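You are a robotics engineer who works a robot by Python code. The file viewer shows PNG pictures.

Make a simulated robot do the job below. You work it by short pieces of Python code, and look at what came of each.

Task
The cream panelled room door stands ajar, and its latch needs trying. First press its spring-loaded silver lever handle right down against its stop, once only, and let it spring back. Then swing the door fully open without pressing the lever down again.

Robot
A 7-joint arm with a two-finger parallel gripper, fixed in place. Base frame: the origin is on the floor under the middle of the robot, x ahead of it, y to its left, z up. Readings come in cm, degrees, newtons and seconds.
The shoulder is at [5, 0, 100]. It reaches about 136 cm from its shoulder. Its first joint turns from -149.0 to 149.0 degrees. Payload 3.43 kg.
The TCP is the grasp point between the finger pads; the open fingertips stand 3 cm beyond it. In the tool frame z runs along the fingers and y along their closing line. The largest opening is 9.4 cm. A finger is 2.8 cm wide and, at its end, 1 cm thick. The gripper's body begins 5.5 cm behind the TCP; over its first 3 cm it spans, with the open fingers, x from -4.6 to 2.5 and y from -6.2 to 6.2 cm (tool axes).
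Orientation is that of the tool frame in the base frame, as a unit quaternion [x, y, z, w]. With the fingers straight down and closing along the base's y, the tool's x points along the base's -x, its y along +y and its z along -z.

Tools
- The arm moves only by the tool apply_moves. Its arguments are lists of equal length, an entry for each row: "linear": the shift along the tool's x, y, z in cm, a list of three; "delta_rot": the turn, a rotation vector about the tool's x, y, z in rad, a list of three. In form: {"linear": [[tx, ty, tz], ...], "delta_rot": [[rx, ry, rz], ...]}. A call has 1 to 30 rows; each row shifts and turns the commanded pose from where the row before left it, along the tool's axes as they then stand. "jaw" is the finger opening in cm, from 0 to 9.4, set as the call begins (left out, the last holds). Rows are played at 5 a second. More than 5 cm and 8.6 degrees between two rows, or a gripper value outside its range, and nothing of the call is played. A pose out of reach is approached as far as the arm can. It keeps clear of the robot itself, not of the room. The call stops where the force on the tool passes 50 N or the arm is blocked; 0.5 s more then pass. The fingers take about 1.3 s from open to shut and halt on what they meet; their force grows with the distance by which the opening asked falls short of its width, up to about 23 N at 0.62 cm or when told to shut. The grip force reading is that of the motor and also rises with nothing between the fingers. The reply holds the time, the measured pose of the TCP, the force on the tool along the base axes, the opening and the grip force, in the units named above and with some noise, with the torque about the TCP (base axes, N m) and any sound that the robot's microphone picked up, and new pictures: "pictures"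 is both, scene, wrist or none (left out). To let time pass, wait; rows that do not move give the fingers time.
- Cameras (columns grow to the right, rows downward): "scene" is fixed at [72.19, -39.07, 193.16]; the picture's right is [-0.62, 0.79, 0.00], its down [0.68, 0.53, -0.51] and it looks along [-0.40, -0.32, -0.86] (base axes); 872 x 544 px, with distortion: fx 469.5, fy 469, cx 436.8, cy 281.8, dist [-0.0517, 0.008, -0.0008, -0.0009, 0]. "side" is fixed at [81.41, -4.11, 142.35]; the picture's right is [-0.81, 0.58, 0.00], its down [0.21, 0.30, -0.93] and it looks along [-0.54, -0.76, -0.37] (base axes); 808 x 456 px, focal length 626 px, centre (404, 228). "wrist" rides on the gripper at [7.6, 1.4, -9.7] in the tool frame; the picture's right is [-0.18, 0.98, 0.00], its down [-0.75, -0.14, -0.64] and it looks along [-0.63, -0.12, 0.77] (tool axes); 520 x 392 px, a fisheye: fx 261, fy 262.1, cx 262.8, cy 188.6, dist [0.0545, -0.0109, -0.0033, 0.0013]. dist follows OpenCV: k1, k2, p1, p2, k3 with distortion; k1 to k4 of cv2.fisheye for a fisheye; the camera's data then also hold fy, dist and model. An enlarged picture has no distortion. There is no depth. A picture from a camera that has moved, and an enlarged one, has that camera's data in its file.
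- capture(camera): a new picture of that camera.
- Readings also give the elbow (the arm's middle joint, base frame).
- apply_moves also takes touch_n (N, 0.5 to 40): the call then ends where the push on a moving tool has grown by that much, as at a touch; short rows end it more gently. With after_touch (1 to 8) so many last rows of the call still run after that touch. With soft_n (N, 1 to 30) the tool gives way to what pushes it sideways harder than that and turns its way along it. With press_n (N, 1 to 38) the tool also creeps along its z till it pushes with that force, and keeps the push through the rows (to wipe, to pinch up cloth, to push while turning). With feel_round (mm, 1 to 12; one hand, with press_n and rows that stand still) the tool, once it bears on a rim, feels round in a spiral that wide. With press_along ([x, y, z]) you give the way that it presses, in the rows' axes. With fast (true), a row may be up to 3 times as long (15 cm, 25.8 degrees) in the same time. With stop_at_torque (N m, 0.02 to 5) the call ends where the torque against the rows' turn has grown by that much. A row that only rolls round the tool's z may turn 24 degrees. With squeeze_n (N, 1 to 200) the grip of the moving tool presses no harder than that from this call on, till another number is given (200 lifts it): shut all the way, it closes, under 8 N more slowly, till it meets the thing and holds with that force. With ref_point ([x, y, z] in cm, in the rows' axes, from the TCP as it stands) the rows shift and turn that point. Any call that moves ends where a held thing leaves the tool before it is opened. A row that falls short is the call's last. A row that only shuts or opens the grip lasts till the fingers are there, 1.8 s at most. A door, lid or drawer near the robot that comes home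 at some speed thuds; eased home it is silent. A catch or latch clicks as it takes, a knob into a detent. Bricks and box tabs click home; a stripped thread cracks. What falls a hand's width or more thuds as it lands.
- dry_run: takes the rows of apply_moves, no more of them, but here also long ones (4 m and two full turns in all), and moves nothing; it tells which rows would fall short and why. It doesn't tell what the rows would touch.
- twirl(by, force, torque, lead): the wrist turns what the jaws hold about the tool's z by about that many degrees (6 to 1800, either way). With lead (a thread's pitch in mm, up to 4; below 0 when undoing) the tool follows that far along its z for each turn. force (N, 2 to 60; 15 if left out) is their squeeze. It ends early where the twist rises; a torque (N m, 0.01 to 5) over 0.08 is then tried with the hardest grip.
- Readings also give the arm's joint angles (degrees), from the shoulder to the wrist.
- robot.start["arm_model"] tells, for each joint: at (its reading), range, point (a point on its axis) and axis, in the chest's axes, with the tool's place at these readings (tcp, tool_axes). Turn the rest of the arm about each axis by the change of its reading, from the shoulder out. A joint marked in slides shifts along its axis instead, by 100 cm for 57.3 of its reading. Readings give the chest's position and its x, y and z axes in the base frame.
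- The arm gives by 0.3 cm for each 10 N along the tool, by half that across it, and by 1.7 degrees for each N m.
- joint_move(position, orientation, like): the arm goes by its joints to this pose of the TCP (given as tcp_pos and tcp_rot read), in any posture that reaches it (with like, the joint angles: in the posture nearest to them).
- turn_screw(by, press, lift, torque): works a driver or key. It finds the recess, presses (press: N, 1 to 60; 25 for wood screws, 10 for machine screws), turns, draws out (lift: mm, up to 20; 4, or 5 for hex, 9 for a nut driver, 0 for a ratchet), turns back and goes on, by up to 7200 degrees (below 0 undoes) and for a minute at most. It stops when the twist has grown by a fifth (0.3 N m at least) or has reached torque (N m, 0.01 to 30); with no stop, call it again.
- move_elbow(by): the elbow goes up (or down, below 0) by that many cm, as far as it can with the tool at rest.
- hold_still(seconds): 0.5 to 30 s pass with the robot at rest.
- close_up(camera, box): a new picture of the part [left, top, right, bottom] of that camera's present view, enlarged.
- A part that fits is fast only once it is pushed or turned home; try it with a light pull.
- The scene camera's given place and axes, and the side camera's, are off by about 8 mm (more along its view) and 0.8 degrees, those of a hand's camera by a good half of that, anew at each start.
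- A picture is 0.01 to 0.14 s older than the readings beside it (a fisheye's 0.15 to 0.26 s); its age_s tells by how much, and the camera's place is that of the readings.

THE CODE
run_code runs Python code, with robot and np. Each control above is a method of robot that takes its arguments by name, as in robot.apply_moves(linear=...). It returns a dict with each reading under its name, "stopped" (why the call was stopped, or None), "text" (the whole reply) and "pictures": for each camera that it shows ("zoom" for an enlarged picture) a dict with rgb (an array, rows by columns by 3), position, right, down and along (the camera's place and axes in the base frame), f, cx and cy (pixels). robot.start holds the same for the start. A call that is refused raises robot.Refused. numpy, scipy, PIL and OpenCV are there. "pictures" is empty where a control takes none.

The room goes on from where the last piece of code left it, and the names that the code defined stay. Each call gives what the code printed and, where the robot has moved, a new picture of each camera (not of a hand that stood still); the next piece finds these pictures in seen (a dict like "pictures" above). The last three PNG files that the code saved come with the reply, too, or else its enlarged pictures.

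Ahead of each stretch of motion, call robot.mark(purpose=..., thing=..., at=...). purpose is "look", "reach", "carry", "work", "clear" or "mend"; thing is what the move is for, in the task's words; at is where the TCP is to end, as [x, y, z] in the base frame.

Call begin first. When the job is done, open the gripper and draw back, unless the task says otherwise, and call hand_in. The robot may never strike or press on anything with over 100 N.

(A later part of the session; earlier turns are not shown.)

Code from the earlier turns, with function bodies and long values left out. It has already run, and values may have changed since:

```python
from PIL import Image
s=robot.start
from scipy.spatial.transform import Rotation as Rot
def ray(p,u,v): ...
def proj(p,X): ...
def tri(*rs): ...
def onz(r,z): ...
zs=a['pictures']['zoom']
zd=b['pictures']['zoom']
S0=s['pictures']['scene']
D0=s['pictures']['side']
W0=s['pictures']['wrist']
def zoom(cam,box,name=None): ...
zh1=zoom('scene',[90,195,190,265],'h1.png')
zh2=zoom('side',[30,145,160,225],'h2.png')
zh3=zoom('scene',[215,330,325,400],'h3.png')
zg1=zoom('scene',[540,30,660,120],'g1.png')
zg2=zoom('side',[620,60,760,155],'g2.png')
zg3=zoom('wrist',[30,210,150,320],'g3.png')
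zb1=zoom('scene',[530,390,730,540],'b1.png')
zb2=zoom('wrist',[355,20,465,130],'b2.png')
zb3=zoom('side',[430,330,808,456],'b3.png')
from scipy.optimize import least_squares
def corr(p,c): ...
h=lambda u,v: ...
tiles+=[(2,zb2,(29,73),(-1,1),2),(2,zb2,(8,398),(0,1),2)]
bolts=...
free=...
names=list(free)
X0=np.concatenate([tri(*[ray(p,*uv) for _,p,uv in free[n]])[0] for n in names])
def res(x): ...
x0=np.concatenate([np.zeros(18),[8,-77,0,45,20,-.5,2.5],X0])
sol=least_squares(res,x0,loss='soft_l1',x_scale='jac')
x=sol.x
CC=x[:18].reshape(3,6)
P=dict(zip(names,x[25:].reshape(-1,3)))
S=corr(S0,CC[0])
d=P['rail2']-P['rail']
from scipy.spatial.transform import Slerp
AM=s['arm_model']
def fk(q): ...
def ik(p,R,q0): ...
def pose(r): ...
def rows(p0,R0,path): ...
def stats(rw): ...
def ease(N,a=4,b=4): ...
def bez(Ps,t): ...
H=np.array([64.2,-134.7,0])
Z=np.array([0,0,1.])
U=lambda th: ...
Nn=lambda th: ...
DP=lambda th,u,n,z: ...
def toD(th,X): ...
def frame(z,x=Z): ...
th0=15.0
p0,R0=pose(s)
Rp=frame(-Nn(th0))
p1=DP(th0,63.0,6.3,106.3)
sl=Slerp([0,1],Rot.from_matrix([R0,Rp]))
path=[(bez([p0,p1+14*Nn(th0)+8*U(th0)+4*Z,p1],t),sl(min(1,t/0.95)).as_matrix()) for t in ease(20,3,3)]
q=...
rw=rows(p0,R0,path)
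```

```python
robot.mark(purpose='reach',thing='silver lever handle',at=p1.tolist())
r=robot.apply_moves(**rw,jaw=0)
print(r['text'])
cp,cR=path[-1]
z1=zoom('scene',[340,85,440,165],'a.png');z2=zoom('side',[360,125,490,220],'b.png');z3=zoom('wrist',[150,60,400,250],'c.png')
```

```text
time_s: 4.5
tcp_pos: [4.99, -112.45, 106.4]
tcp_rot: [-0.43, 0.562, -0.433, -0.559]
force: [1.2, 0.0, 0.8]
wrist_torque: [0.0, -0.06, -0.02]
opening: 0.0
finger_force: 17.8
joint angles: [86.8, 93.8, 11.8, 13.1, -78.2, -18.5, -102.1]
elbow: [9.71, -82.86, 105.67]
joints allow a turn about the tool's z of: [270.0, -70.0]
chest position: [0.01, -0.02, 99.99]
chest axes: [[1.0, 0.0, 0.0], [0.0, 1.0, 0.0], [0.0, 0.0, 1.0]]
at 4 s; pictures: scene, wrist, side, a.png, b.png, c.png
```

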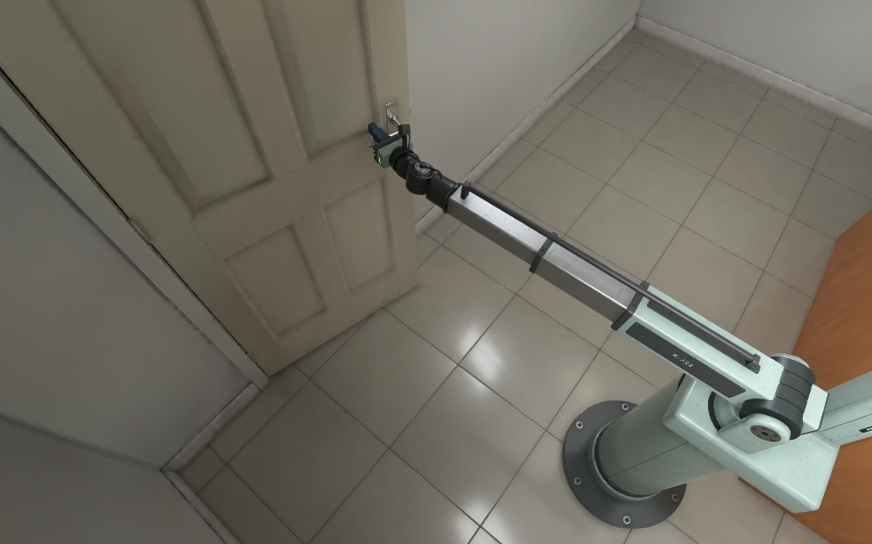

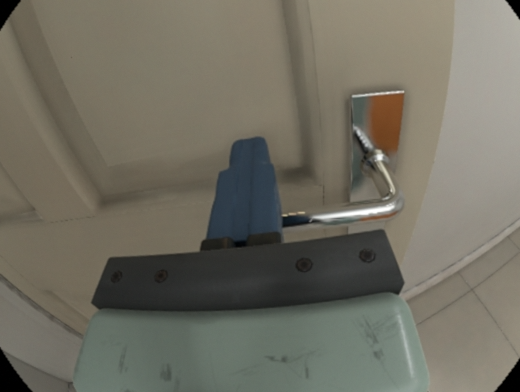

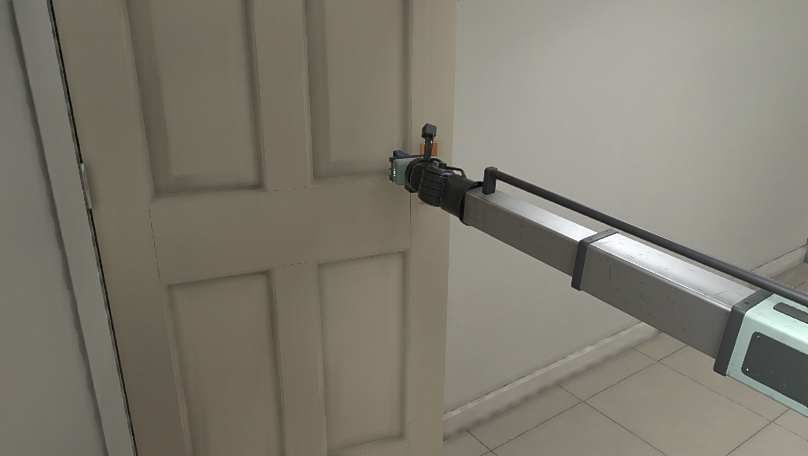

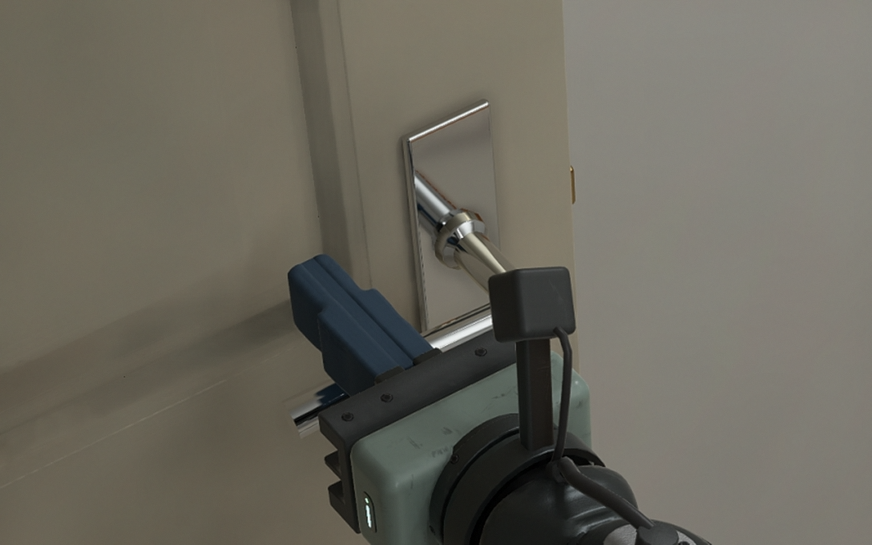

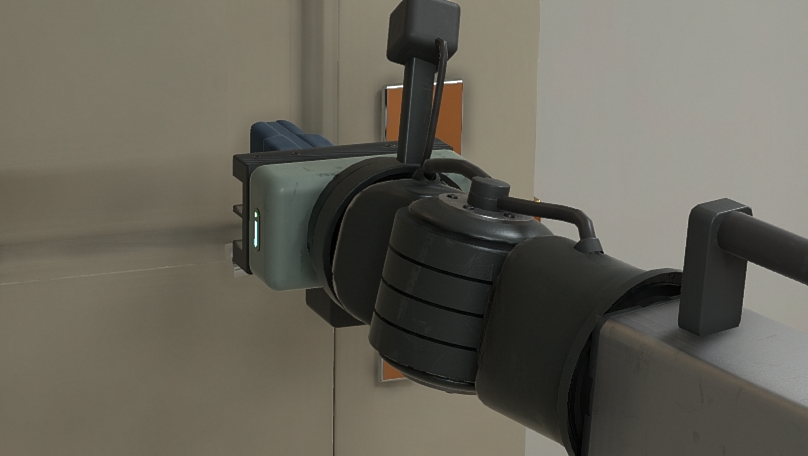

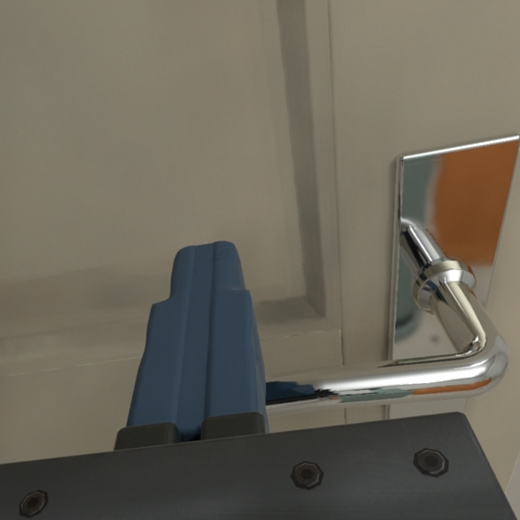

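```python
zsC=corr(zs,CC[0]);zdC=corr(zd,CC[1])
print(proj(z3,[P['TL'],P['TR'],P['bend'],P['elbow'],P['rail2']]))
print('tips',proj(z3,[p1+3*Rp[:,2]+1.0*Z]),proj(zsC,[p1+3*Rp[:,2]+1.0*Z]),proj(zdC,[p1+3*Rp[:,2]+1.0*Z]))
for n,p,q,w in [('TL',(409,139),(386,87),(402,156)),('elbow',(517,302),(456,232),(489,362)),('bend',(418,357),(350,236),(312,387)),('rose',(458,238),(424,200),(444,287))]:
    X,e=tri(ray(zsC,*p),ray(zdC,*q),ray(z3,*w));print(n,toD(th0,X),e)
```

```text
[[435.23 131.87]
 [562.67 107.02]
 [354.67 382.91]
 [522.46 352.99]
 [361.89 321.77]]
tips [[228.58 233.39]] [[309.98 265.36]] [[271.53 128.45]]
TL [ 69.53   0.23 107.86] [0.45, 0.34, 0.77]
elbow [ 71.35   4.77 101.93] [0.36, 0.32, 0.65]
bend [ 65.39   6.42 103.19] [0.42, 0.48, 0.64]
rose [ 71.22   0.8  102.43] [0.4, 0.43, 0.72]
at 4 s; pictures: none, as the robot has not moved
```

```python
def lev(al,n=6.3):
    a_=np.radians(al);cu=-7.9*np.cos(a_)-0.8*np.sin(a_);cz=-7.9*np.sin(a_)+0.8*np.cos(a_)
    return DP(th0,71.9+cu-1.0,n,102+cz+1.2)
path=[(p1+(lev(0)-p1)*t,Rp) for t in np.linspace(0,1,6)[1:]]+[(lev(al),Rp) for al in (3,6,9,12,15,18,20,22)]
robot.mark(purpose='work',thing='silver lever handle',at=lev(22).tolist())
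r=robot.apply_moves(**rows(cp,cR,path),touch_n=28)
print(r['text']);cp,cR=path[-1]
print(toD(th0,cp),toD(th0,pose(r)[0]))
z1=zoom('scene',[340,85,440,165],'a.png');z3=zoom('wrist',[170,0,470,250],'c.png')
```

```text
time_s: 7.5
tcp_pos: [4.74, -112.25, 100.95]
tcp_rot: [-0.43, 0.561, -0.433, -0.559]
force: [2.4, 0.0, 1.5]
wrist_torque: [-0.03, -0.01, 0.03]
opening: 0.0
finger_force: 17.9
joint angles: [87.0, 90.6, 11.7, 13.0, -88.1, -17.8, -91.7]
elbow: [9.35, -82.63, 101.19]
joints allow a turn about the tool's z of: [260.0, -80.0]
chest position: [0.01, -0.01, 99.99]
chest axes: [[1.0, 0.0, 0.0], [0.0, 1.0, -0.0001], [0.0, 0.0001, 1.0]]
[ 63.28   6.3  100.98] [ 63.24   6.3  100.95]
at 8 s; pictures: scene, wrist, side, a.png, c.png
```

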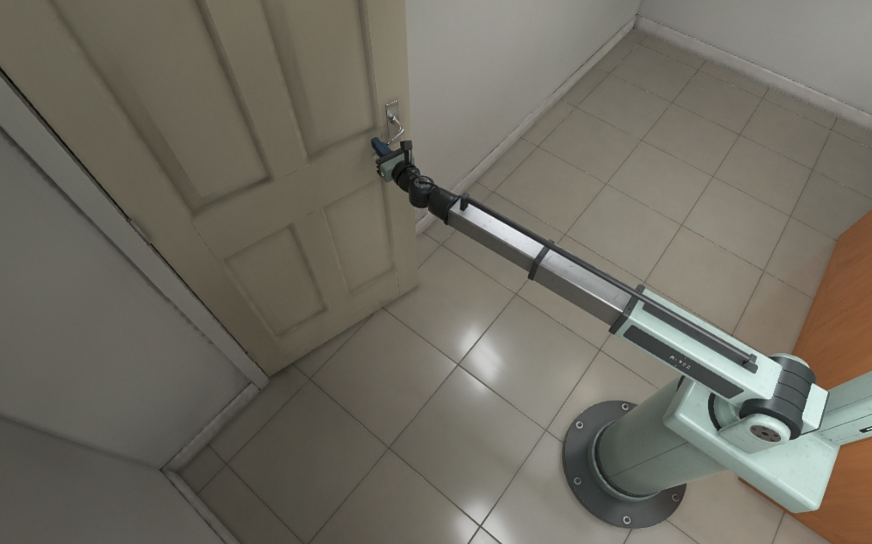

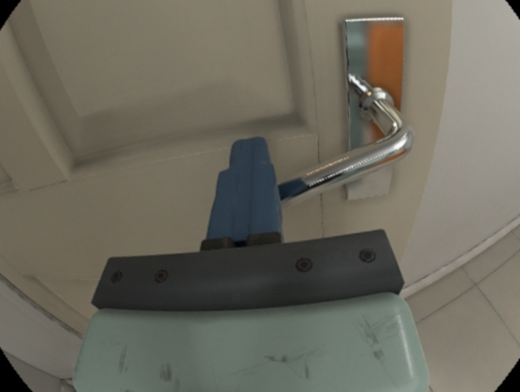

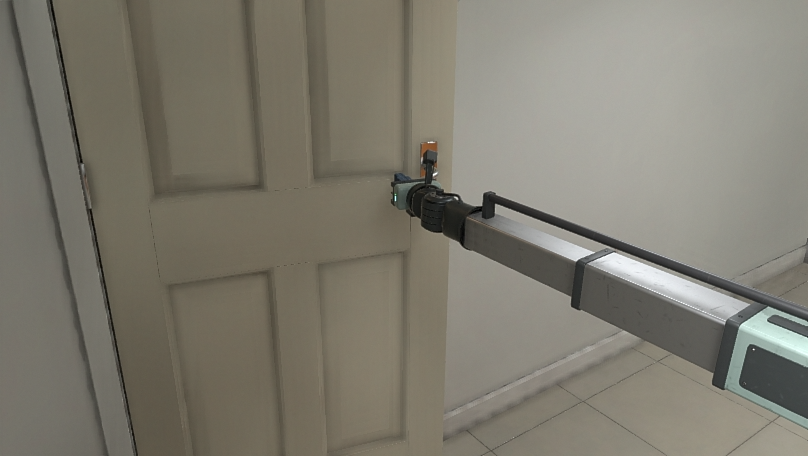

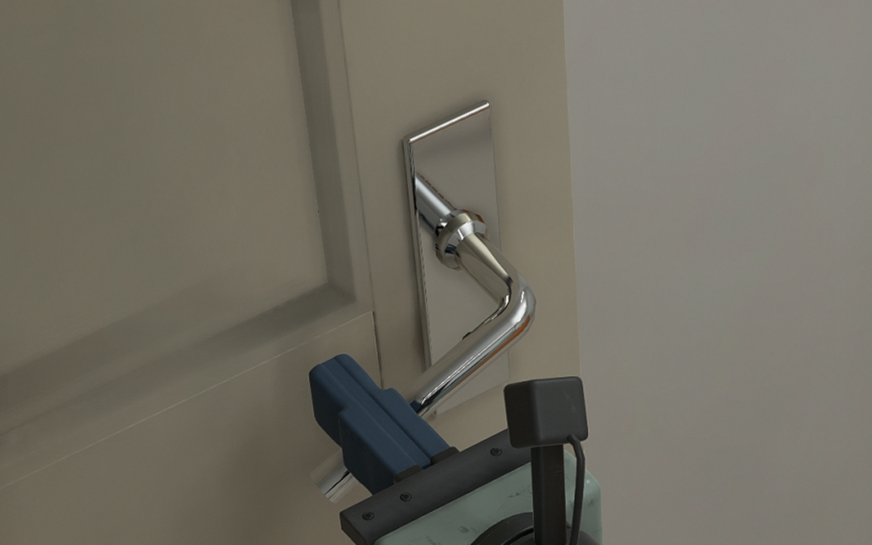

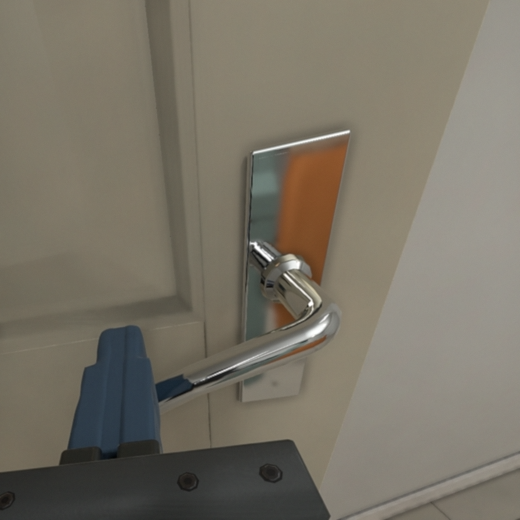

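```python
path=[(lev(22+1.3*(i+1)),Rp) for i in range(30)]
robot.mark(purpose='work',thing='silver lever handle',at=lev(45).tolist())
r=robot.apply_moves(**rows(cp,cR,path),touch_n=7)
print(r['text'])
pm,Rm=pose(r)
als=np.arange(0,70,.1);al=als[np.argmin([np.linalg.norm(lev(a_)-pm) for a_ in als])]
print(al,toD(th0,pm))
z1=zoom('scene',[340,95,440,175],'a.png');z3=zoom('wrist',[170,0,470,250],'c.png')
```

```text
time_s: 11.7
tcp_pos: [3.75, -111.93, 98.69]
tcp_rot: [-0.431, 0.56, -0.433, -0.559]
force: [2.2, -0.8, 4.3]
wrist_torque: [-0.05, 0.05, 0.04]
opening: 0.0
finger_force: 18.2
joint angles: [87.6, 89.2, 11.6, 12.9, -92.8, -17.2, -86.9]
elbow: [8.36, -82.39, 98.9]
joints allow a turn about the tool's z of: [260.0, -80.0]
chest position: [0.01, -0.01, 99.99]
chest axes: [[1.0, 0.0, 0.0], [0.0, 1.0, -0.0001], [0.0, 0.0001, 1.0]]
stopped in row 18: the force on the tool changed by as much as was asked; the commanded pose now lies on the row's line, as far along as the tool got
40.1 [64.28  6.35 98.69]
at 12 s; pictures: scene, wrist, side, a.png, c.png
```

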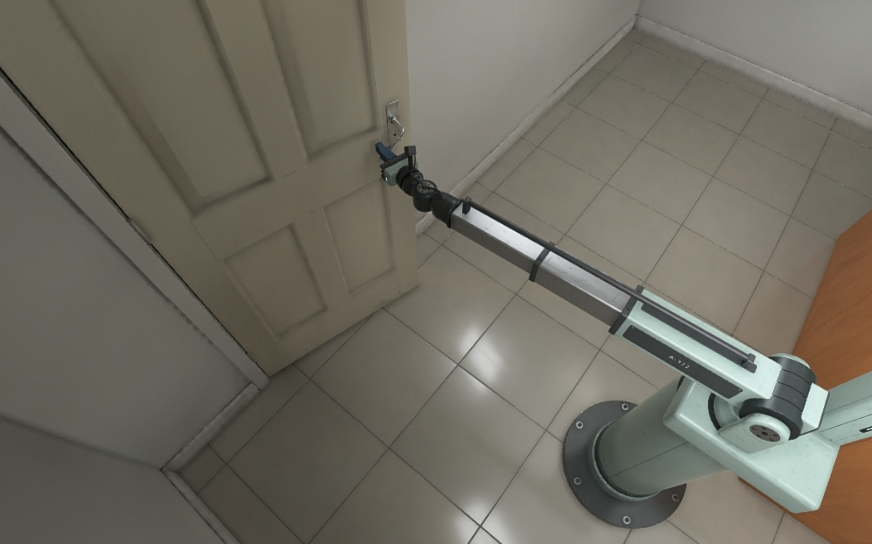

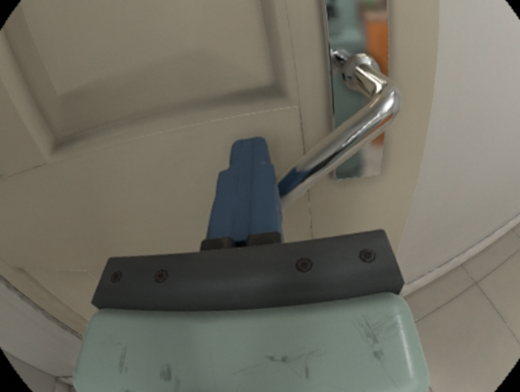

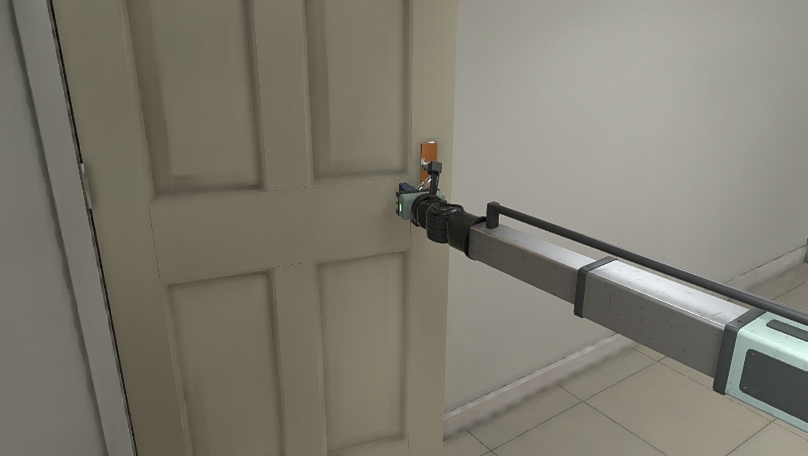

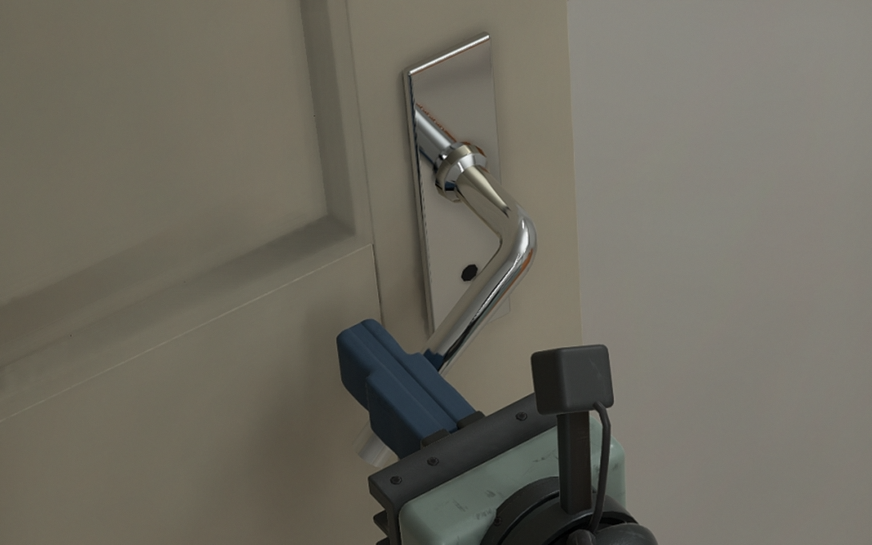

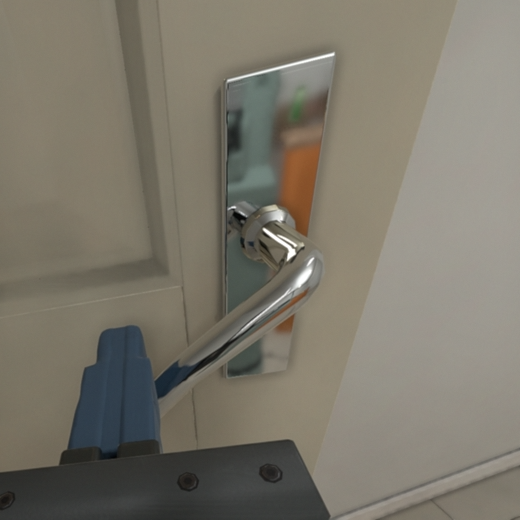

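```python
cp,cR=lev(al),Rp
path=[(lev(al+d),Rp) for d in (0.8,1.6,2.3,2.3,2.3)]
robot.mark(purpose='work',thing='silver lever handle',at=path[-1][0].tolist())
r=robot.apply_moves(**rows(cp,cR,path))
print(r['text']);cp,cR=path[-1]
pm,Rm=pose(r);print(toD(th0,cp),toD(th0,pm))
z1b=zoom('scene',[340,95,440,175],'a.png')
Image.fromarray(np.hstack([z1['rgb'][100:500,300:600],z1b['rgb'][100:500,300:600]])).resize((1200,800),Image.LANCZOS).save('b.png')
```

```text
time_s: 12.7
tcp_pos: [3.67, -111.83, 98.61]
tcp_rot: [0.43, -0.56, 0.433, 0.56]
force: [3.0, -0.6, 10.8]
mean force: [2.48, -1.21, 9.69]
wrist_torque: [-0.1, 0.1, 0.08]
opening: 0.0
finger_force: 18.3
joint angles: [87.7, 89.1, 11.6, 12.9, -93.6, -17.1, -86.1]
elbow: [8.05, -82.47, 98.69]
joints allow a turn about the tool's z of: [260.0, -80.0]
chest position: [0.02, 0.01, 99.99]
chest axes: [[1.0, 0.0, -0.0001], [0.0, 1.0, -0.0003], [0.0001, 0.0003, 1.0]]
[64.53  6.3  98.46] [64.39  6.42 98.61]
at 13 s; pictures: scene, wrist, side, a.png, b.png
```

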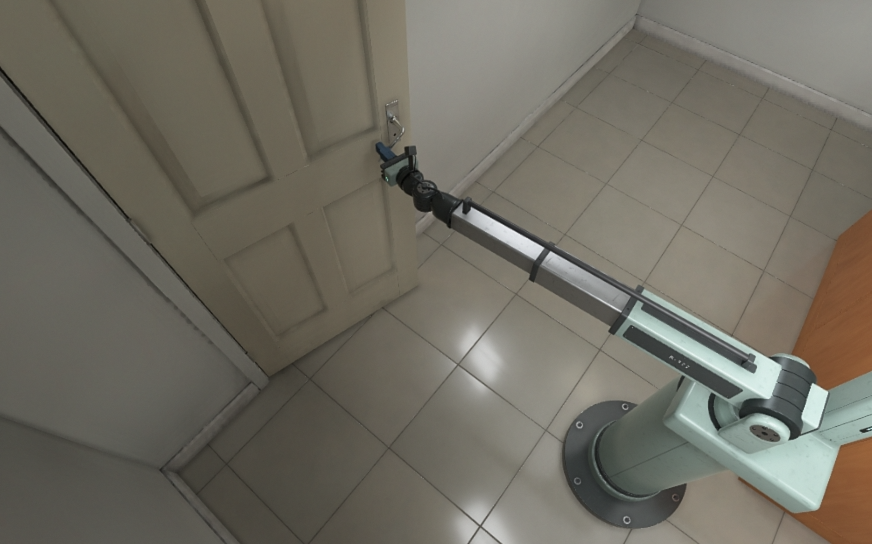

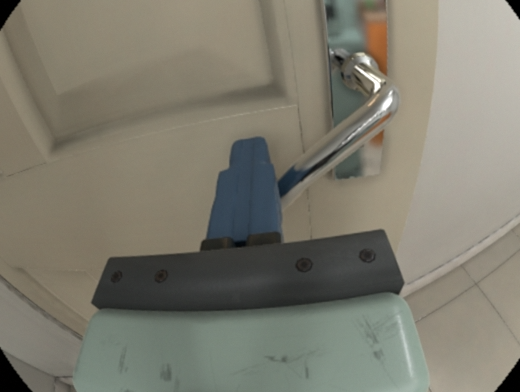

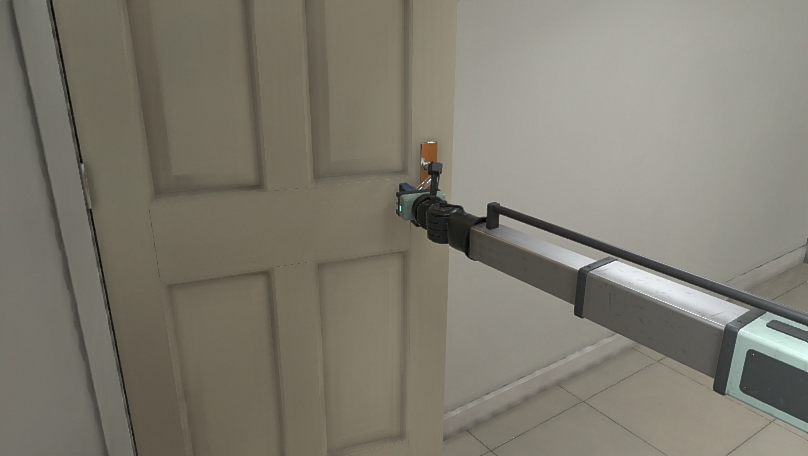

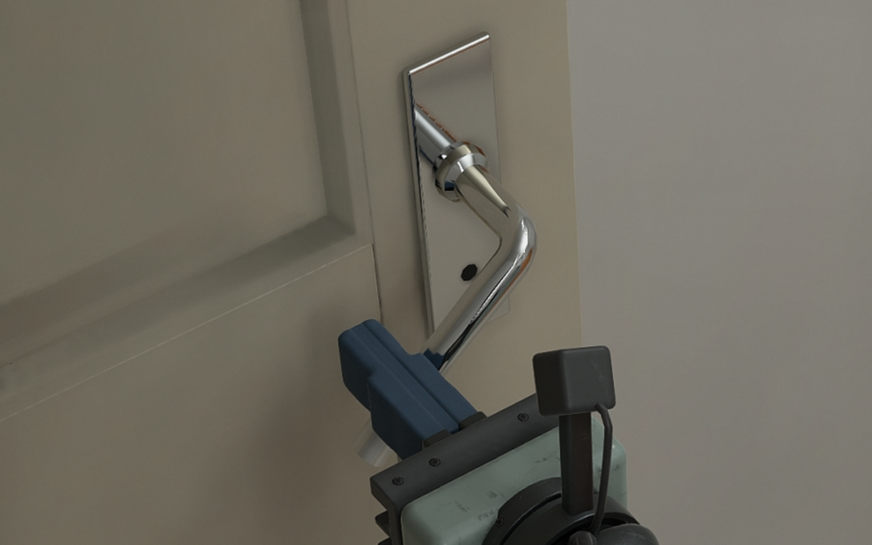

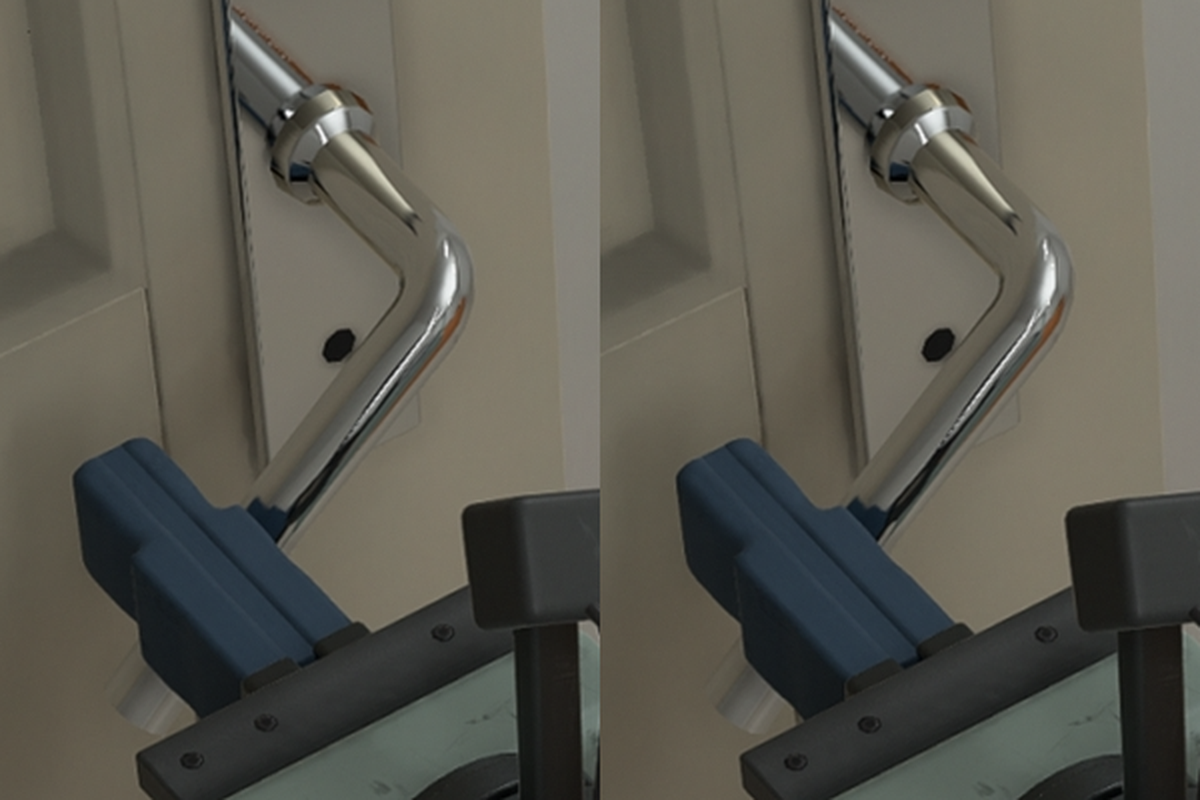

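```python
p2=DP(th0,63.0,6.6,106.8)
path=[(lev(a_),Rp) for a_ in (35,22,6)]+[(DP(th0,63.0,6.4,105.5),Rp),(p2,Rp)]
robot.mark(purpose='clear',thing='silver lever handle',at=p2.tolist())
r=robot.apply_moves(**rows(cp,cR,path))
print(r['text']);cp,cR=path[-1]
pm,Rm=pose(r);print(toD(th0,cp),toD(th0,pm))
z1=zoom('scene',[340,85,440,165],'a.png')
# door edge geometry from the first pictures
def onplane(r_,nrm,d):
    o,v=r_;return o+v*(d-(o-H)@nrm)/(v@nrm)
for p,uv in ((zsC,(563,10)),(zsC,(587,540)),(zdC,(540,10)),(zdC,(525,450))): print('edge',toD(th0,onplane(ray(p,*uv),Nn(th0),-0.55)))
zgC=corr(zg3,CC[2])
for uv in ((55,515),(430,3),(0,483),(388,2)): print('thick',toD(th0,onplane(ray(zgC,*uv),U(th0),78.0)))
```

```text
time_s: 14.1
tcp_pos: [4.9, -112.11, 106.66]
tcp_rot: [-0.431, 0.562, -0.432, -0.558]
force: [-0.4, 0.2, -0.6]
wrist_torque: [0.0, 0.01, 0.01]
opening: 0.0
finger_force: 17.9
joint angles: [86.9, 94.1, 11.7, 13.0, -77.0, -18.5, -103.4]
elbow: [9.65, -82.65, 106.04]
joints allow a turn about the tool's z of: [270.0, -70.0]
chest position: [0.01, -0.02, 99.99]
chest axes: [[1.0, 0.0, 0.0], [0.0, 1.0, 0.0], [0.0, 0.0, 1.0]]
heard: thud
[ 63.    6.6 106.8] [ 63.13   6.47 106.66]
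edge [ 78.1   -0.55 110.26]
edge [78.09 -0.55 80.18]
edge [ 78.11  -0.55 110.92]
edge [78.1  -0.55 88.24]
thick [ 78.    -0.92 119.19]
thick [78.   -0.56 78.05]
thick [ 78.    -4.73 117.92]
thick [78.   -4.62 78.27]
at 14 s; pictures: scene, wrist, side, a.png
```

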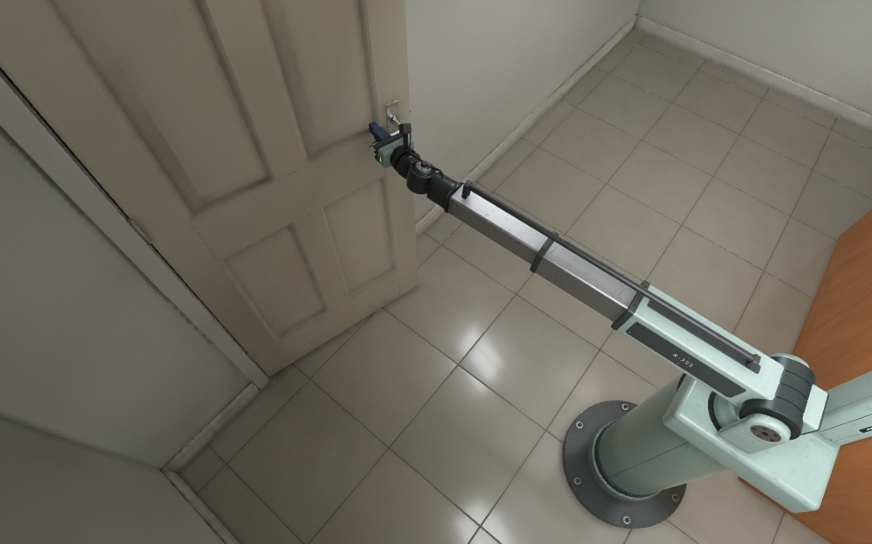

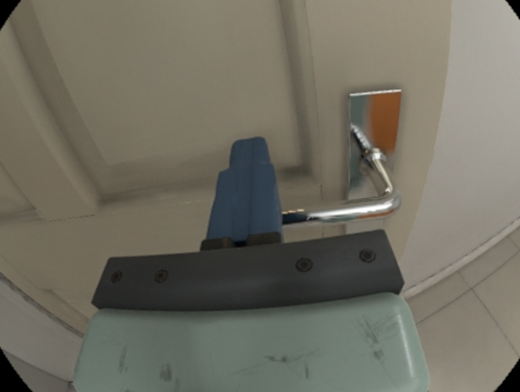

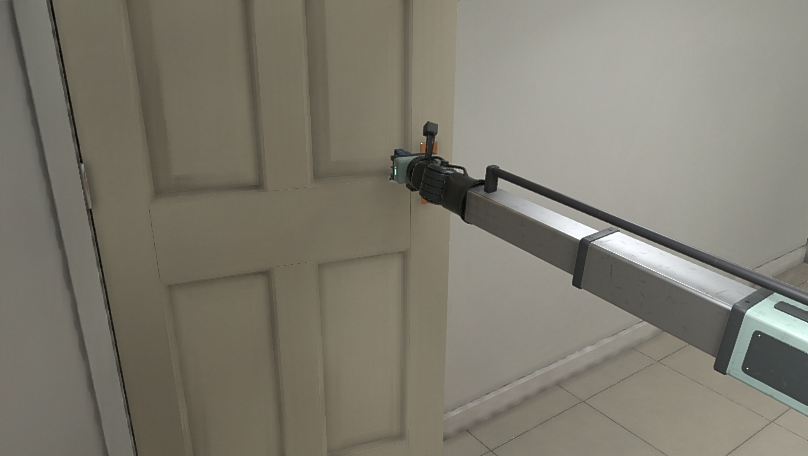

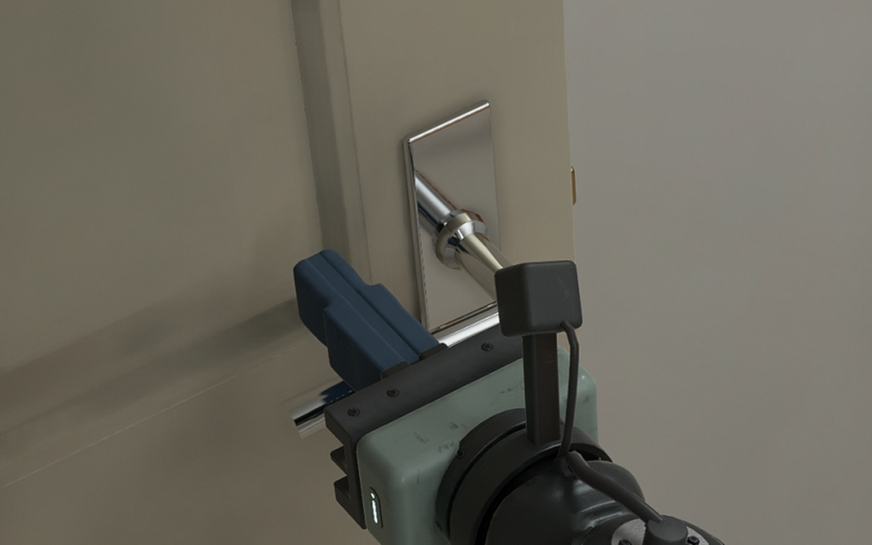

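```python
ZG=117.0
def Ryaw(th,psi): return frame(-(np.cos(np.radians(psi))*U(th)+np.sin(np.radians(psi))*Nn(th)))
psi0=10
pg=DP(th0,77.2,-1.3,ZG);Rg=Ryaw(th0,psi0)
qa=ik(cp,cR,r['joint angles']);qb=ik(pg,Rg,[107,98,18,18,-90,85,-90])
print(qa,qb)
def ikpos(p,qw,q0):
    def mk(v): return np.array([v[0],v[1],v[2],v[2],*qw])
    v=least_squares(lambda v:fk(mk(v))[0]-p,[q0[0],q0[1],q0[2]]).x
    return mk(v)
ctrl=[cp,DP(th0,69,10,113),DP(th0,84,10,ZG),DP(th0,91,0.5,ZG),DP(th0,84,-0.8,ZG),pg]
tt=np.linspace(0,1,400);C_=np.array([bez(ctrl,t) for t in tt]);sl_=np.r_[0,np.cumsum(np.linalg.norm(np.diff(C_,axis=0),axis=1))];print(sl_[-1]);sl_/=sl_[-1]
gp=np.array([[x_,sy*y_,z_] for x_ in(-1.4,1.4) for sy in(-1,1) for y_ in (4.7,6.2) for z_ in np.linspace(-5.5,3,10)]+[[x_,y_,z_] for x_ in(-4.6,2.5) for y_ in np.linspace(-6.5,6.5,7) for z_ in (-5.5,-10)]+[[9,1.4,-7.5]])
def clear(p,R,th):
    Q=np.array([toD(th,p+R@g) for g in gp])
    du=np.maximum(Q[:,0]-78.1,0);dn=np.maximum(np.maximum(Q[:,1]+0.45,-4.55-Q[:,1]),0)
    lo=np.array([60,-1,101]);hi=np.array([73,6.3,103])
    return np.hypot(du,dn).min().round(1),np.linalg.norm(np.maximum(np.maximum(lo-Q,Q-hi),0),axis=1).min().round(1)
path=[];q=qa
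for e in ease(20,2,4):
    p=bez(ctrl,np.interp(e,sl_,tt));w=np.interp(e,[0,0.62,0.72,0.82,1],[0,0.88,0.97,1,1])
    q=ikpos(p,qa[4:]+(qb[4:]-qa[4:])*w,q);R=fk(q)[1]
    path.append((p,R));print(toD(th0,p),q,clear(p,R,th0))
rw=rows(cp,cR,path);print(stats(rw))
print(robot.dry_run(**rw)['text'])
sw=[(DP(t,77.2,-2.5,ZG),Ryaw(t,0)) for t in (21,35,48,58,66,75,85,95,105,115)]
q=qb
for p,R in sw: q=ik(p,R,q);print(p,q)
print(robot.dry_run(**rows(cp,cR,path+sw))['text'])
```

```text
[  86.77   94.19   11.7    13.    -77.52  -18.7  -103.15] [107.47  98.58  18.33  18.33 -91.12  82.55 -81.36]
35.502092898275045
[ 63.47   6.85 107.26] [  87.42   94.31   12.18   12.18  -77.9   -15.88 -102.54] (np.float64(4.1), np.float64(2.8))
[ 64.47   7.27 108.11] [  88.81   94.55   11.9    11.9   -78.66  -10.25 -101.33] (np.float64(4.0), np.float64(3.7))
[ 66.13   7.77 109.28] [ 91.06  94.88  11.6   11.6  -79.79  -1.79 -99.51] (np.float64(3.9), np.float64(4.8))
[ 67.9    8.11 110.34] [ 93.44  95.21  11.45  11.45 -80.93   6.66 -97.69] (np.float64(3.6), np.float64(5.6))
[ 69.75   8.29 111.29] [ 95.89  95.55  11.45  11.45 -82.06  15.11 -95.87] (np.float64(3.3), np.float64(6.1))
[ 71.65   8.32 112.16] [ 98.35  95.92  11.59  11.59 -83.2   23.57 -94.05] (np.float64(2.9), np.float64(7.0))
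[ 73.57   8.2  112.95] [100.76  96.31  11.88  11.88 -84.33  32.02 -92.23] (np.float64(2.4), np.float64(8.1))
[ 75.51   7.93 113.68] [103.08  96.72  12.32  12.32 -85.47  40.47 -90.41] (np.float64(1.8), np.float64(9.4))
[ 77.44   7.49 114.35] [105.24  97.15  12.9   12.9  -86.6   48.93 -88.59] (np.float64(1.6), np.float64(10.5))
[ 79.34   6.88 114.96] [107.2   97.58  13.63  13.63 -87.74  57.38 -86.77] (np.float64(2.1), np.float64(11.1))
[ 81.17   6.05 115.52] [108.9   98.01  14.51  14.51 -88.87  65.83 -84.95] (np.float64(2.7), np.float64(11.9))
[ 82.88   4.96 116.03] [110.22  98.37  15.42  15.42 -89.82  72.86 -83.44] (np.float64(3.7), np.float64(12.9))
[ 84.27   3.49 116.48] [111.11  98.63  16.32  16.32 -90.54  78.22 -82.29] (np.float64(4.7), np.float64(13.9))
[ 84.64   1.53 116.83] [111.28  98.72  17.15  17.15 -90.89  80.87 -81.72] (np.float64(4.9), np.float64(14.3))
[ 83.28   0.02 116.97] [110.55  98.71  17.77  17.77 -91.12  82.55 -81.36] (np.float64(3.4), np.float64(13.9))
[ 81.33  -0.72 116.99] [109.54  98.65  18.03  18.03 -91.12  82.55 -81.36] (np.float64(1.9), np.float64(13.2))
[ 79.69  -1.04 117.  ] [108.71  98.62  18.17  18.17 -91.12  82.55 -81.36] (np.float64(1.6), np.float64(12.8))
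[ 78.45  -1.19 117.  ] [108.09  98.6   18.26  18.26 -91.12  82.55 -81.36] (np.float64(1.5), np.float64(12.7))
[ 77.62  -1.27 117.  ] [107.68  98.58  18.31  18.31 -91.12  82.55 -81.36] (np.float64(1.4), np.float64(12.6))
[ 77.2  -1.3 117. ] [107.47  98.58  18.33  18.33 -91.12  82.55 -81.36] (np.float64(1.4), np.float64(12.6))
(20, np.float64(2.0878118301347), np.float64(6.887271135314476))
every row is in reach
[  -8.77 -109.37  117.  ] [107.61  99.01  16.78  16.78 -90.52  86.65 -80.98]
[ -0.47 -92.47 117.  ] [105.1  101.46  10.2   10.2  -94.1   70.51 -77.84]
[ 10.69 -79.   117.  ] [  96.84  104.74    4.81    4.81 -102.53   50.46  -70.74]
[ 21.17 -70.56 117.  ] [  84.06  107.51    1.86    1.86 -121.59   31.04  -54.33]
[ 30.52 -65.19 117.  ] [  69.67  108.76    0.81    0.81 -168.72   19.1   -10.67]
[ 41.8  -60.78 117.  ] [  52.66  108.06    1.39    1.39 -232.97   28.43   49.37]
[ 54.98 -58.01 117.  ] [  38.29  105.46    3.95    3.95 -255.89   48.63   69.19]
[ 68.44 -57.58 117.  ] [  30.02  102.73    7.79    7.79 -264.12   65.64   76.  ]
[ 81.77 -59.48 117.  ] [  26.12  100.55   12.27   12.27 -267.93   79.08   79.25]
[ 94.56 -63.68 117.  ] [  24.93   98.94   17.02   17.02 -270.     90.07   81.06]
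would fall short: row 26, 27, 28, 29, 30 (row 26: joint 3, 5 at its end (1 is at the shoulder); short by 12.3 cm and 10.0 degrees; another posture of the arm reaches the last pose)
at 14 s; pictures: scene, wrist, side
```

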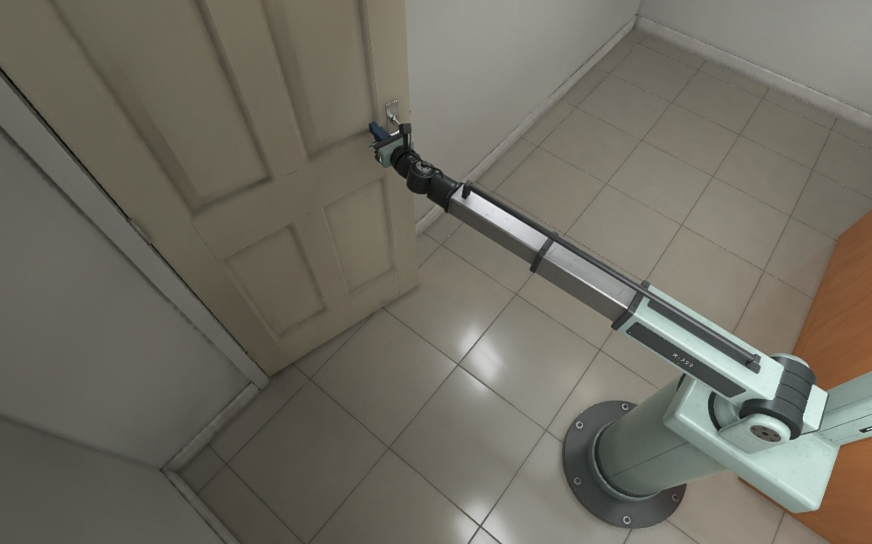

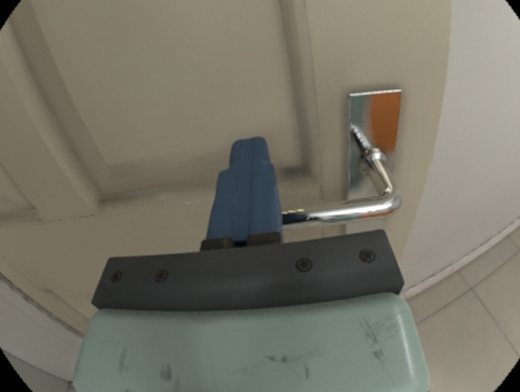

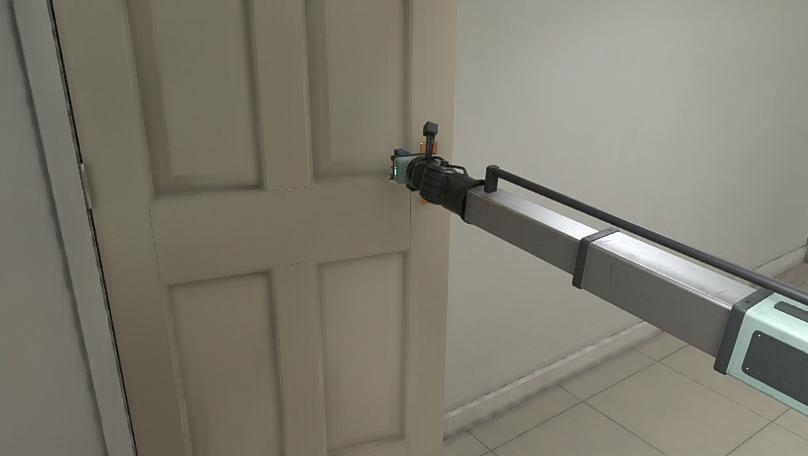

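```python
UG=77.0;NG=-2.5
Sh=np.array([5,0,100.])
from scipy.optimize import brentq
ths=brentq(lambda t:toD(t,Sh)[1]-NG,50,80);PIT=np.arctan2(ZG-100,toD(ths,Sh)[0]-UG);print(ths,np.degrees(PIT))
def Ryaw(th,psi):
    hz=-(np.cos(np.radians(psi))*U(th)+np.sin(np.radians(psi))*Nn(th))
    return frame(np.cos(PIT)*hz+np.sin(PIT)*Z,np.cos(PIT)*Z-np.sin(PIT)*hz)
psi0=9
pg=DP(th0,UG,-1.5,ZG);Rg=Ryaw(th0,psi0)
qb=ik(pg,Rg,[107,98,18,18,-90,85,-90])
ctrl=[cp,DP(th0,69,10,113),DP(th0,84,12.5,ZG),DP(th0,90,0.3,ZG-1),DP(th0,84,-1.2,ZG-0.7),pg]
C_=np.array([bez(ctrl,t) for t in tt]);sl_=np.r_[0,np.cumsum(np.linalg.norm(np.diff(C_,axis=0),axis=1))];print(sl_[-1]);sl_/=sl_[-1]
path=[];q=qa
for e in ease(20,2,4):
    p=bez(ctrl,np.interp(e,sl_,tt));w=np.interp(e,[0,0.63,0.72,0.82,1],[0,0.88,0.97,1,1])
    q=ikpos(p,qa[4:]+(qb[4:]-qa[4:])*w,q);R=fk(q)[1]
    path.append((p,R));print(toD(th0,p),q,clear(p,R,th0))
rw=rows(cp,cR,path);print(stats(rw))
print(robot.dry_run(**rw)['text'])
sw=[(DP(t,UG,NG,ZG),Ryaw(t,0)) for t in (21,40,55,63,66,69,73,85,100,115)]
q=qb
for p,R in sw: q=ik(p,R,q);print(p,q)
print(robot.dry_run(**rows(cp,cR,path+sw))['text'])
```

```text
67.24831322773727 13.62908419308477
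35.77489865077055
[ 63.47   6.85 107.26] [  87.41   94.33   12.18   12.18  -77.51  -15.95 -102.67] (np.float64(4.1), np.float64(2.8))
[ 64.47   7.32 108.12] [  88.78   94.59   11.89   11.89  -77.48  -10.44 -101.71] (np.float64(4.1), np.float64(3.6))
[ 66.12   7.91 109.28] [  90.98   94.91   11.57   11.57  -77.44   -2.17 -100.26] (np.float64(4.0), np.float64(4.6))
[ 67.89   8.37 110.32] [ 93.3   95.17  11.37  11.37 -77.4    6.09 -98.82] (np.float64(3.9), np.float64(5.6))
[ 69.74   8.69 111.27] [ 95.68  95.37  11.32  11.32 -77.37  14.35 -97.37] (np.float64(3.7), np.float64(6.2))
[ 71.66   8.84 112.12] [ 98.09  95.54  11.41  11.41 -77.33  22.61 -95.93] (np.float64(3.5), np.float64(7.1))
[ 73.61   8.82 112.9 ] [100.47  95.67  11.65  11.65 -77.29  30.88 -94.48] (np.float64(3.1), np.float64(8.1))
[ 75.58   8.61 113.61] [102.77  95.78  12.05  12.05 -77.25  39.14 -93.04] (np.float64(2.5), np.float64(9.2))
[ 77.55   8.19 114.24] [104.92  95.87  12.6   12.6  -77.21  47.4  -91.59] (np.float64(2.2), np.float64(10.6))
[ 79.46   7.53 114.8 ] [106.88  95.94  13.31  13.31 -77.17  55.66 -90.15] (np.float64(2.5), np.float64(11.8))
[ 81.28   6.59 115.28] [108.59  95.99  14.19  14.19 -77.13  63.93 -88.7 ] (np.float64(2.9), np.float64(12.5))
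[ 82.89   5.31 115.69] [109.91  96.03  15.18  15.18 -77.1   71.51 -87.38] (np.float64(3.6), np.float64(13.3))
[ 84.07   3.62 116.03] [110.73  96.05  16.2   16.2  -77.07  77.42 -86.34] (np.float64(4.3), np.float64(14.1))
[ 84.27   1.58 116.28] [110.82  96.05  17.05  17.05 -77.06  80.19 -85.86] (np.float64(4.2), np.float64(14.3))
[ 83.04  -0.07 116.46] [110.16  96.03  17.72  17.72 -77.05  81.86 -85.57] (np.float64(2.9), np.float64(14.0))
[ 81.15  -0.94 116.62] [109.18  96.06  18.02  18.02 -77.05  81.86 -85.57] (np.float64(1.8), np.float64(13.5))
[ 79.5   -1.29 116.76] [108.35  96.1   18.17  18.17 -77.05  81.86 -85.57] (np.float64(1.8), np.float64(12.5))
[ 78.25  -1.43 116.88] [107.72  96.14  18.26  18.26 -77.05  81.86 -85.57] (np.float64(1.6), np.float64(11.7))
[ 77.42  -1.48 116.96] [107.31  96.17  18.31  18.31 -77.05  81.86 -85.57] (np.float64(1.6), np.float64(11.2))
[ 77.   -1.5 117. ] [107.1   96.19  18.33  18.33 -77.05  81.86 -85.57] (np.float64(1.5), np.float64(10.9))
(20, np.float64(2.103685305871645), np.float64(6.700059589743086))
every row is in reach
[  -8.58 -109.44  117.  ] [107.21  96.54  16.61  16.61 -76.83  84.79 -84.53]
[  3.61 -87.12 117.  ] [102.31  99.14   7.84   7.84 -79.4   61.09 -86.98]
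[ 17.99 -73.06 117.  ] [ 88.15 102.13   2.43   2.43 -83.6   32.32 -88.8 ]
[ 27.02 -67.23 117.  ] [ 75.18 103.39   0.88   0.88 -87.37  11.84 -89.78]
[ 30.6  -65.37 117.  ] [ 69.61 103.6    0.65   0.65 -88.92   3.5  -90.23]
[ 34.27 -63.71 117.  ] [ 63.9  103.61   0.63   0.63 -90.86  -4.96 -90.34]
[ 39.3 -61.8 117. ] [ 56.48 103.34   0.93   0.93 -93.   -16.08 -90.88]
[ 55.   -58.21 117.  ] [ 38.8  101.21   3.78   3.78 -98.15 -45.12 -92.34]
[ 75.11 -58.44 117.  ] [  28.13   98.39    9.81    9.81 -101.57  -70.52  -94.21]
[ 94.48 -63.86 117.  ] [  25.33   96.49   16.84   16.84 -103.51  -88.16  -96.23]
every row is in reach
at 14 s; pictures: scene, wrist, side
```

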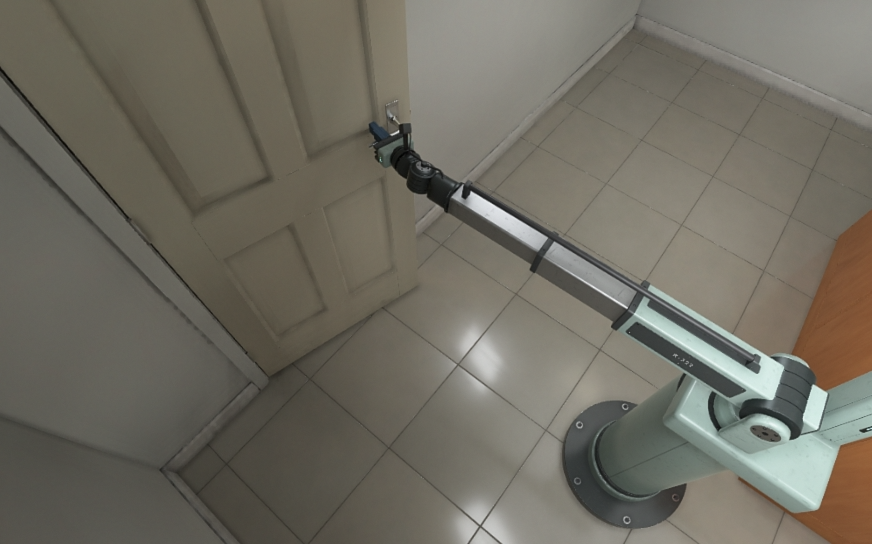

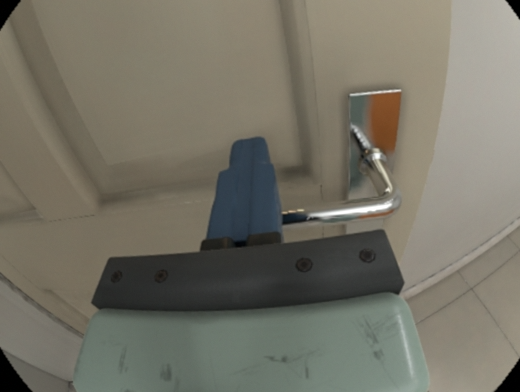

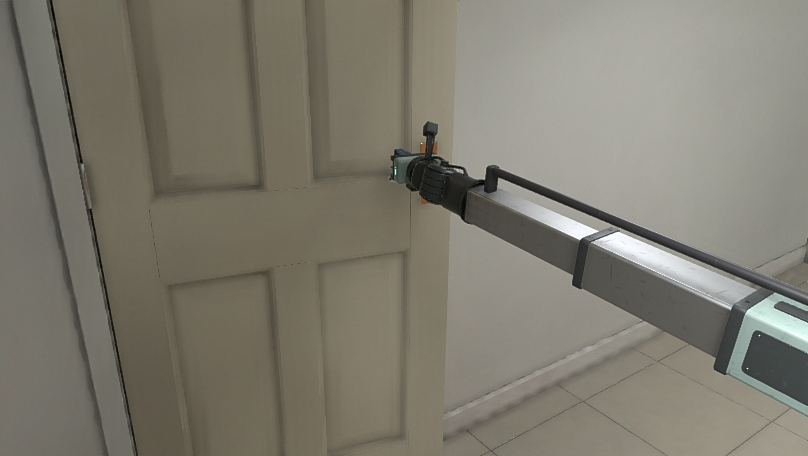

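```python
ZG=120.0;UG=76.8
PIT=np.arctan2(ZG-100,toD(ths,Sh)[0]-UG)
pg=DP(th0,UG,-1.5,ZG);Rg=Ryaw(th0,psi0)
qb=ik(pg,Rg,[107,98,18,18,-90,85,-90])
ctrl=[cp,DP(th0,69,10,113),DP(th0,84,12.5,ZG-1.5),DP(th0,90,0.3,ZG-1.5),DP(th0,84,-1.2,ZG-1),pg]
C_=np.array([bez(ctrl,t) for t in tt]);sl_=np.r_[0,np.cumsum(np.linalg.norm(np.diff(C_,axis=0),axis=1))];sl_/=sl_[-1]
path=[];q=qa;cl=[]
for e in ease(20,2,4):
    p=bez(ctrl,np.interp(e,sl_,tt));w=np.interp(e,[0,0.63,0.72,0.82,1],[0,0.88,0.97,1,1])
    q=ikpos(p,qa[4:]+(qb[4:]-qa[4:])*w,q);R=fk(q)[1]
    path.append((p,R));cl.append(clear(p,R,th0))
rw=rows(cp,cR,path);print(stats(rw),np.min(cl,axis=0),qb)
t_=robot.dry_run(**rw)['text'];print(t_)
if 'every row' in t_ and np.min(cl)>1.3:
    robot.mark(purpose='reach',thing='cream panelled room door',at=pg.tolist())
    r=robot.apply_moves(**rw,jaw=9.4)
    print(r['text']);cp,cR=path[-1]
    pm,Rm=pose(r);print(toD(th0,cp),toD(th0,pm),np.degrees(Rot.from_matrix(cR.T@Rm).as_rotvec()))
    z1=zoom('scene',[340,30,480,140],'a.png')
```

```text
(20, np.float64(2.1628607528320423), np.float64(6.702267385833723)) [1.5 2.8] [106.9   97.31  18.41  18.41 -74.96  81.21 -84.85]
every row is in reach
time_s: 18.4
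tcp_pos: [-10.39, -116.24, 119.86]
tcp_rot: [0.588, -0.125, 0.782, 0.167]
force: [-0.7, -0.4, 0.6]
wrist_torque: [0.01, -0.02, 0.0]
opening: 9.4
finger_force: 0.2
joint angles: [106.9, 97.1, 17.8, 19.0, -74.6, 81.1, -85.1]
elbow: [-24.77, -98.64, 112.74]
joints allow a turn about the tool's z of: [250.0, -80.0]
chest position: [0.01, -0.02, 99.99]
chest axes: [[1.0, 0.0, 0.0], [0.0, 1.0, 0.0], [0.0, 0.0, 1.0]]
[ 76.8  -1.5 120. ] [ 76.83  -1.47 119.86] [-0.05  0.25 -0.07]
at 18 s; pictures: scene, wrist, side, a.png
```

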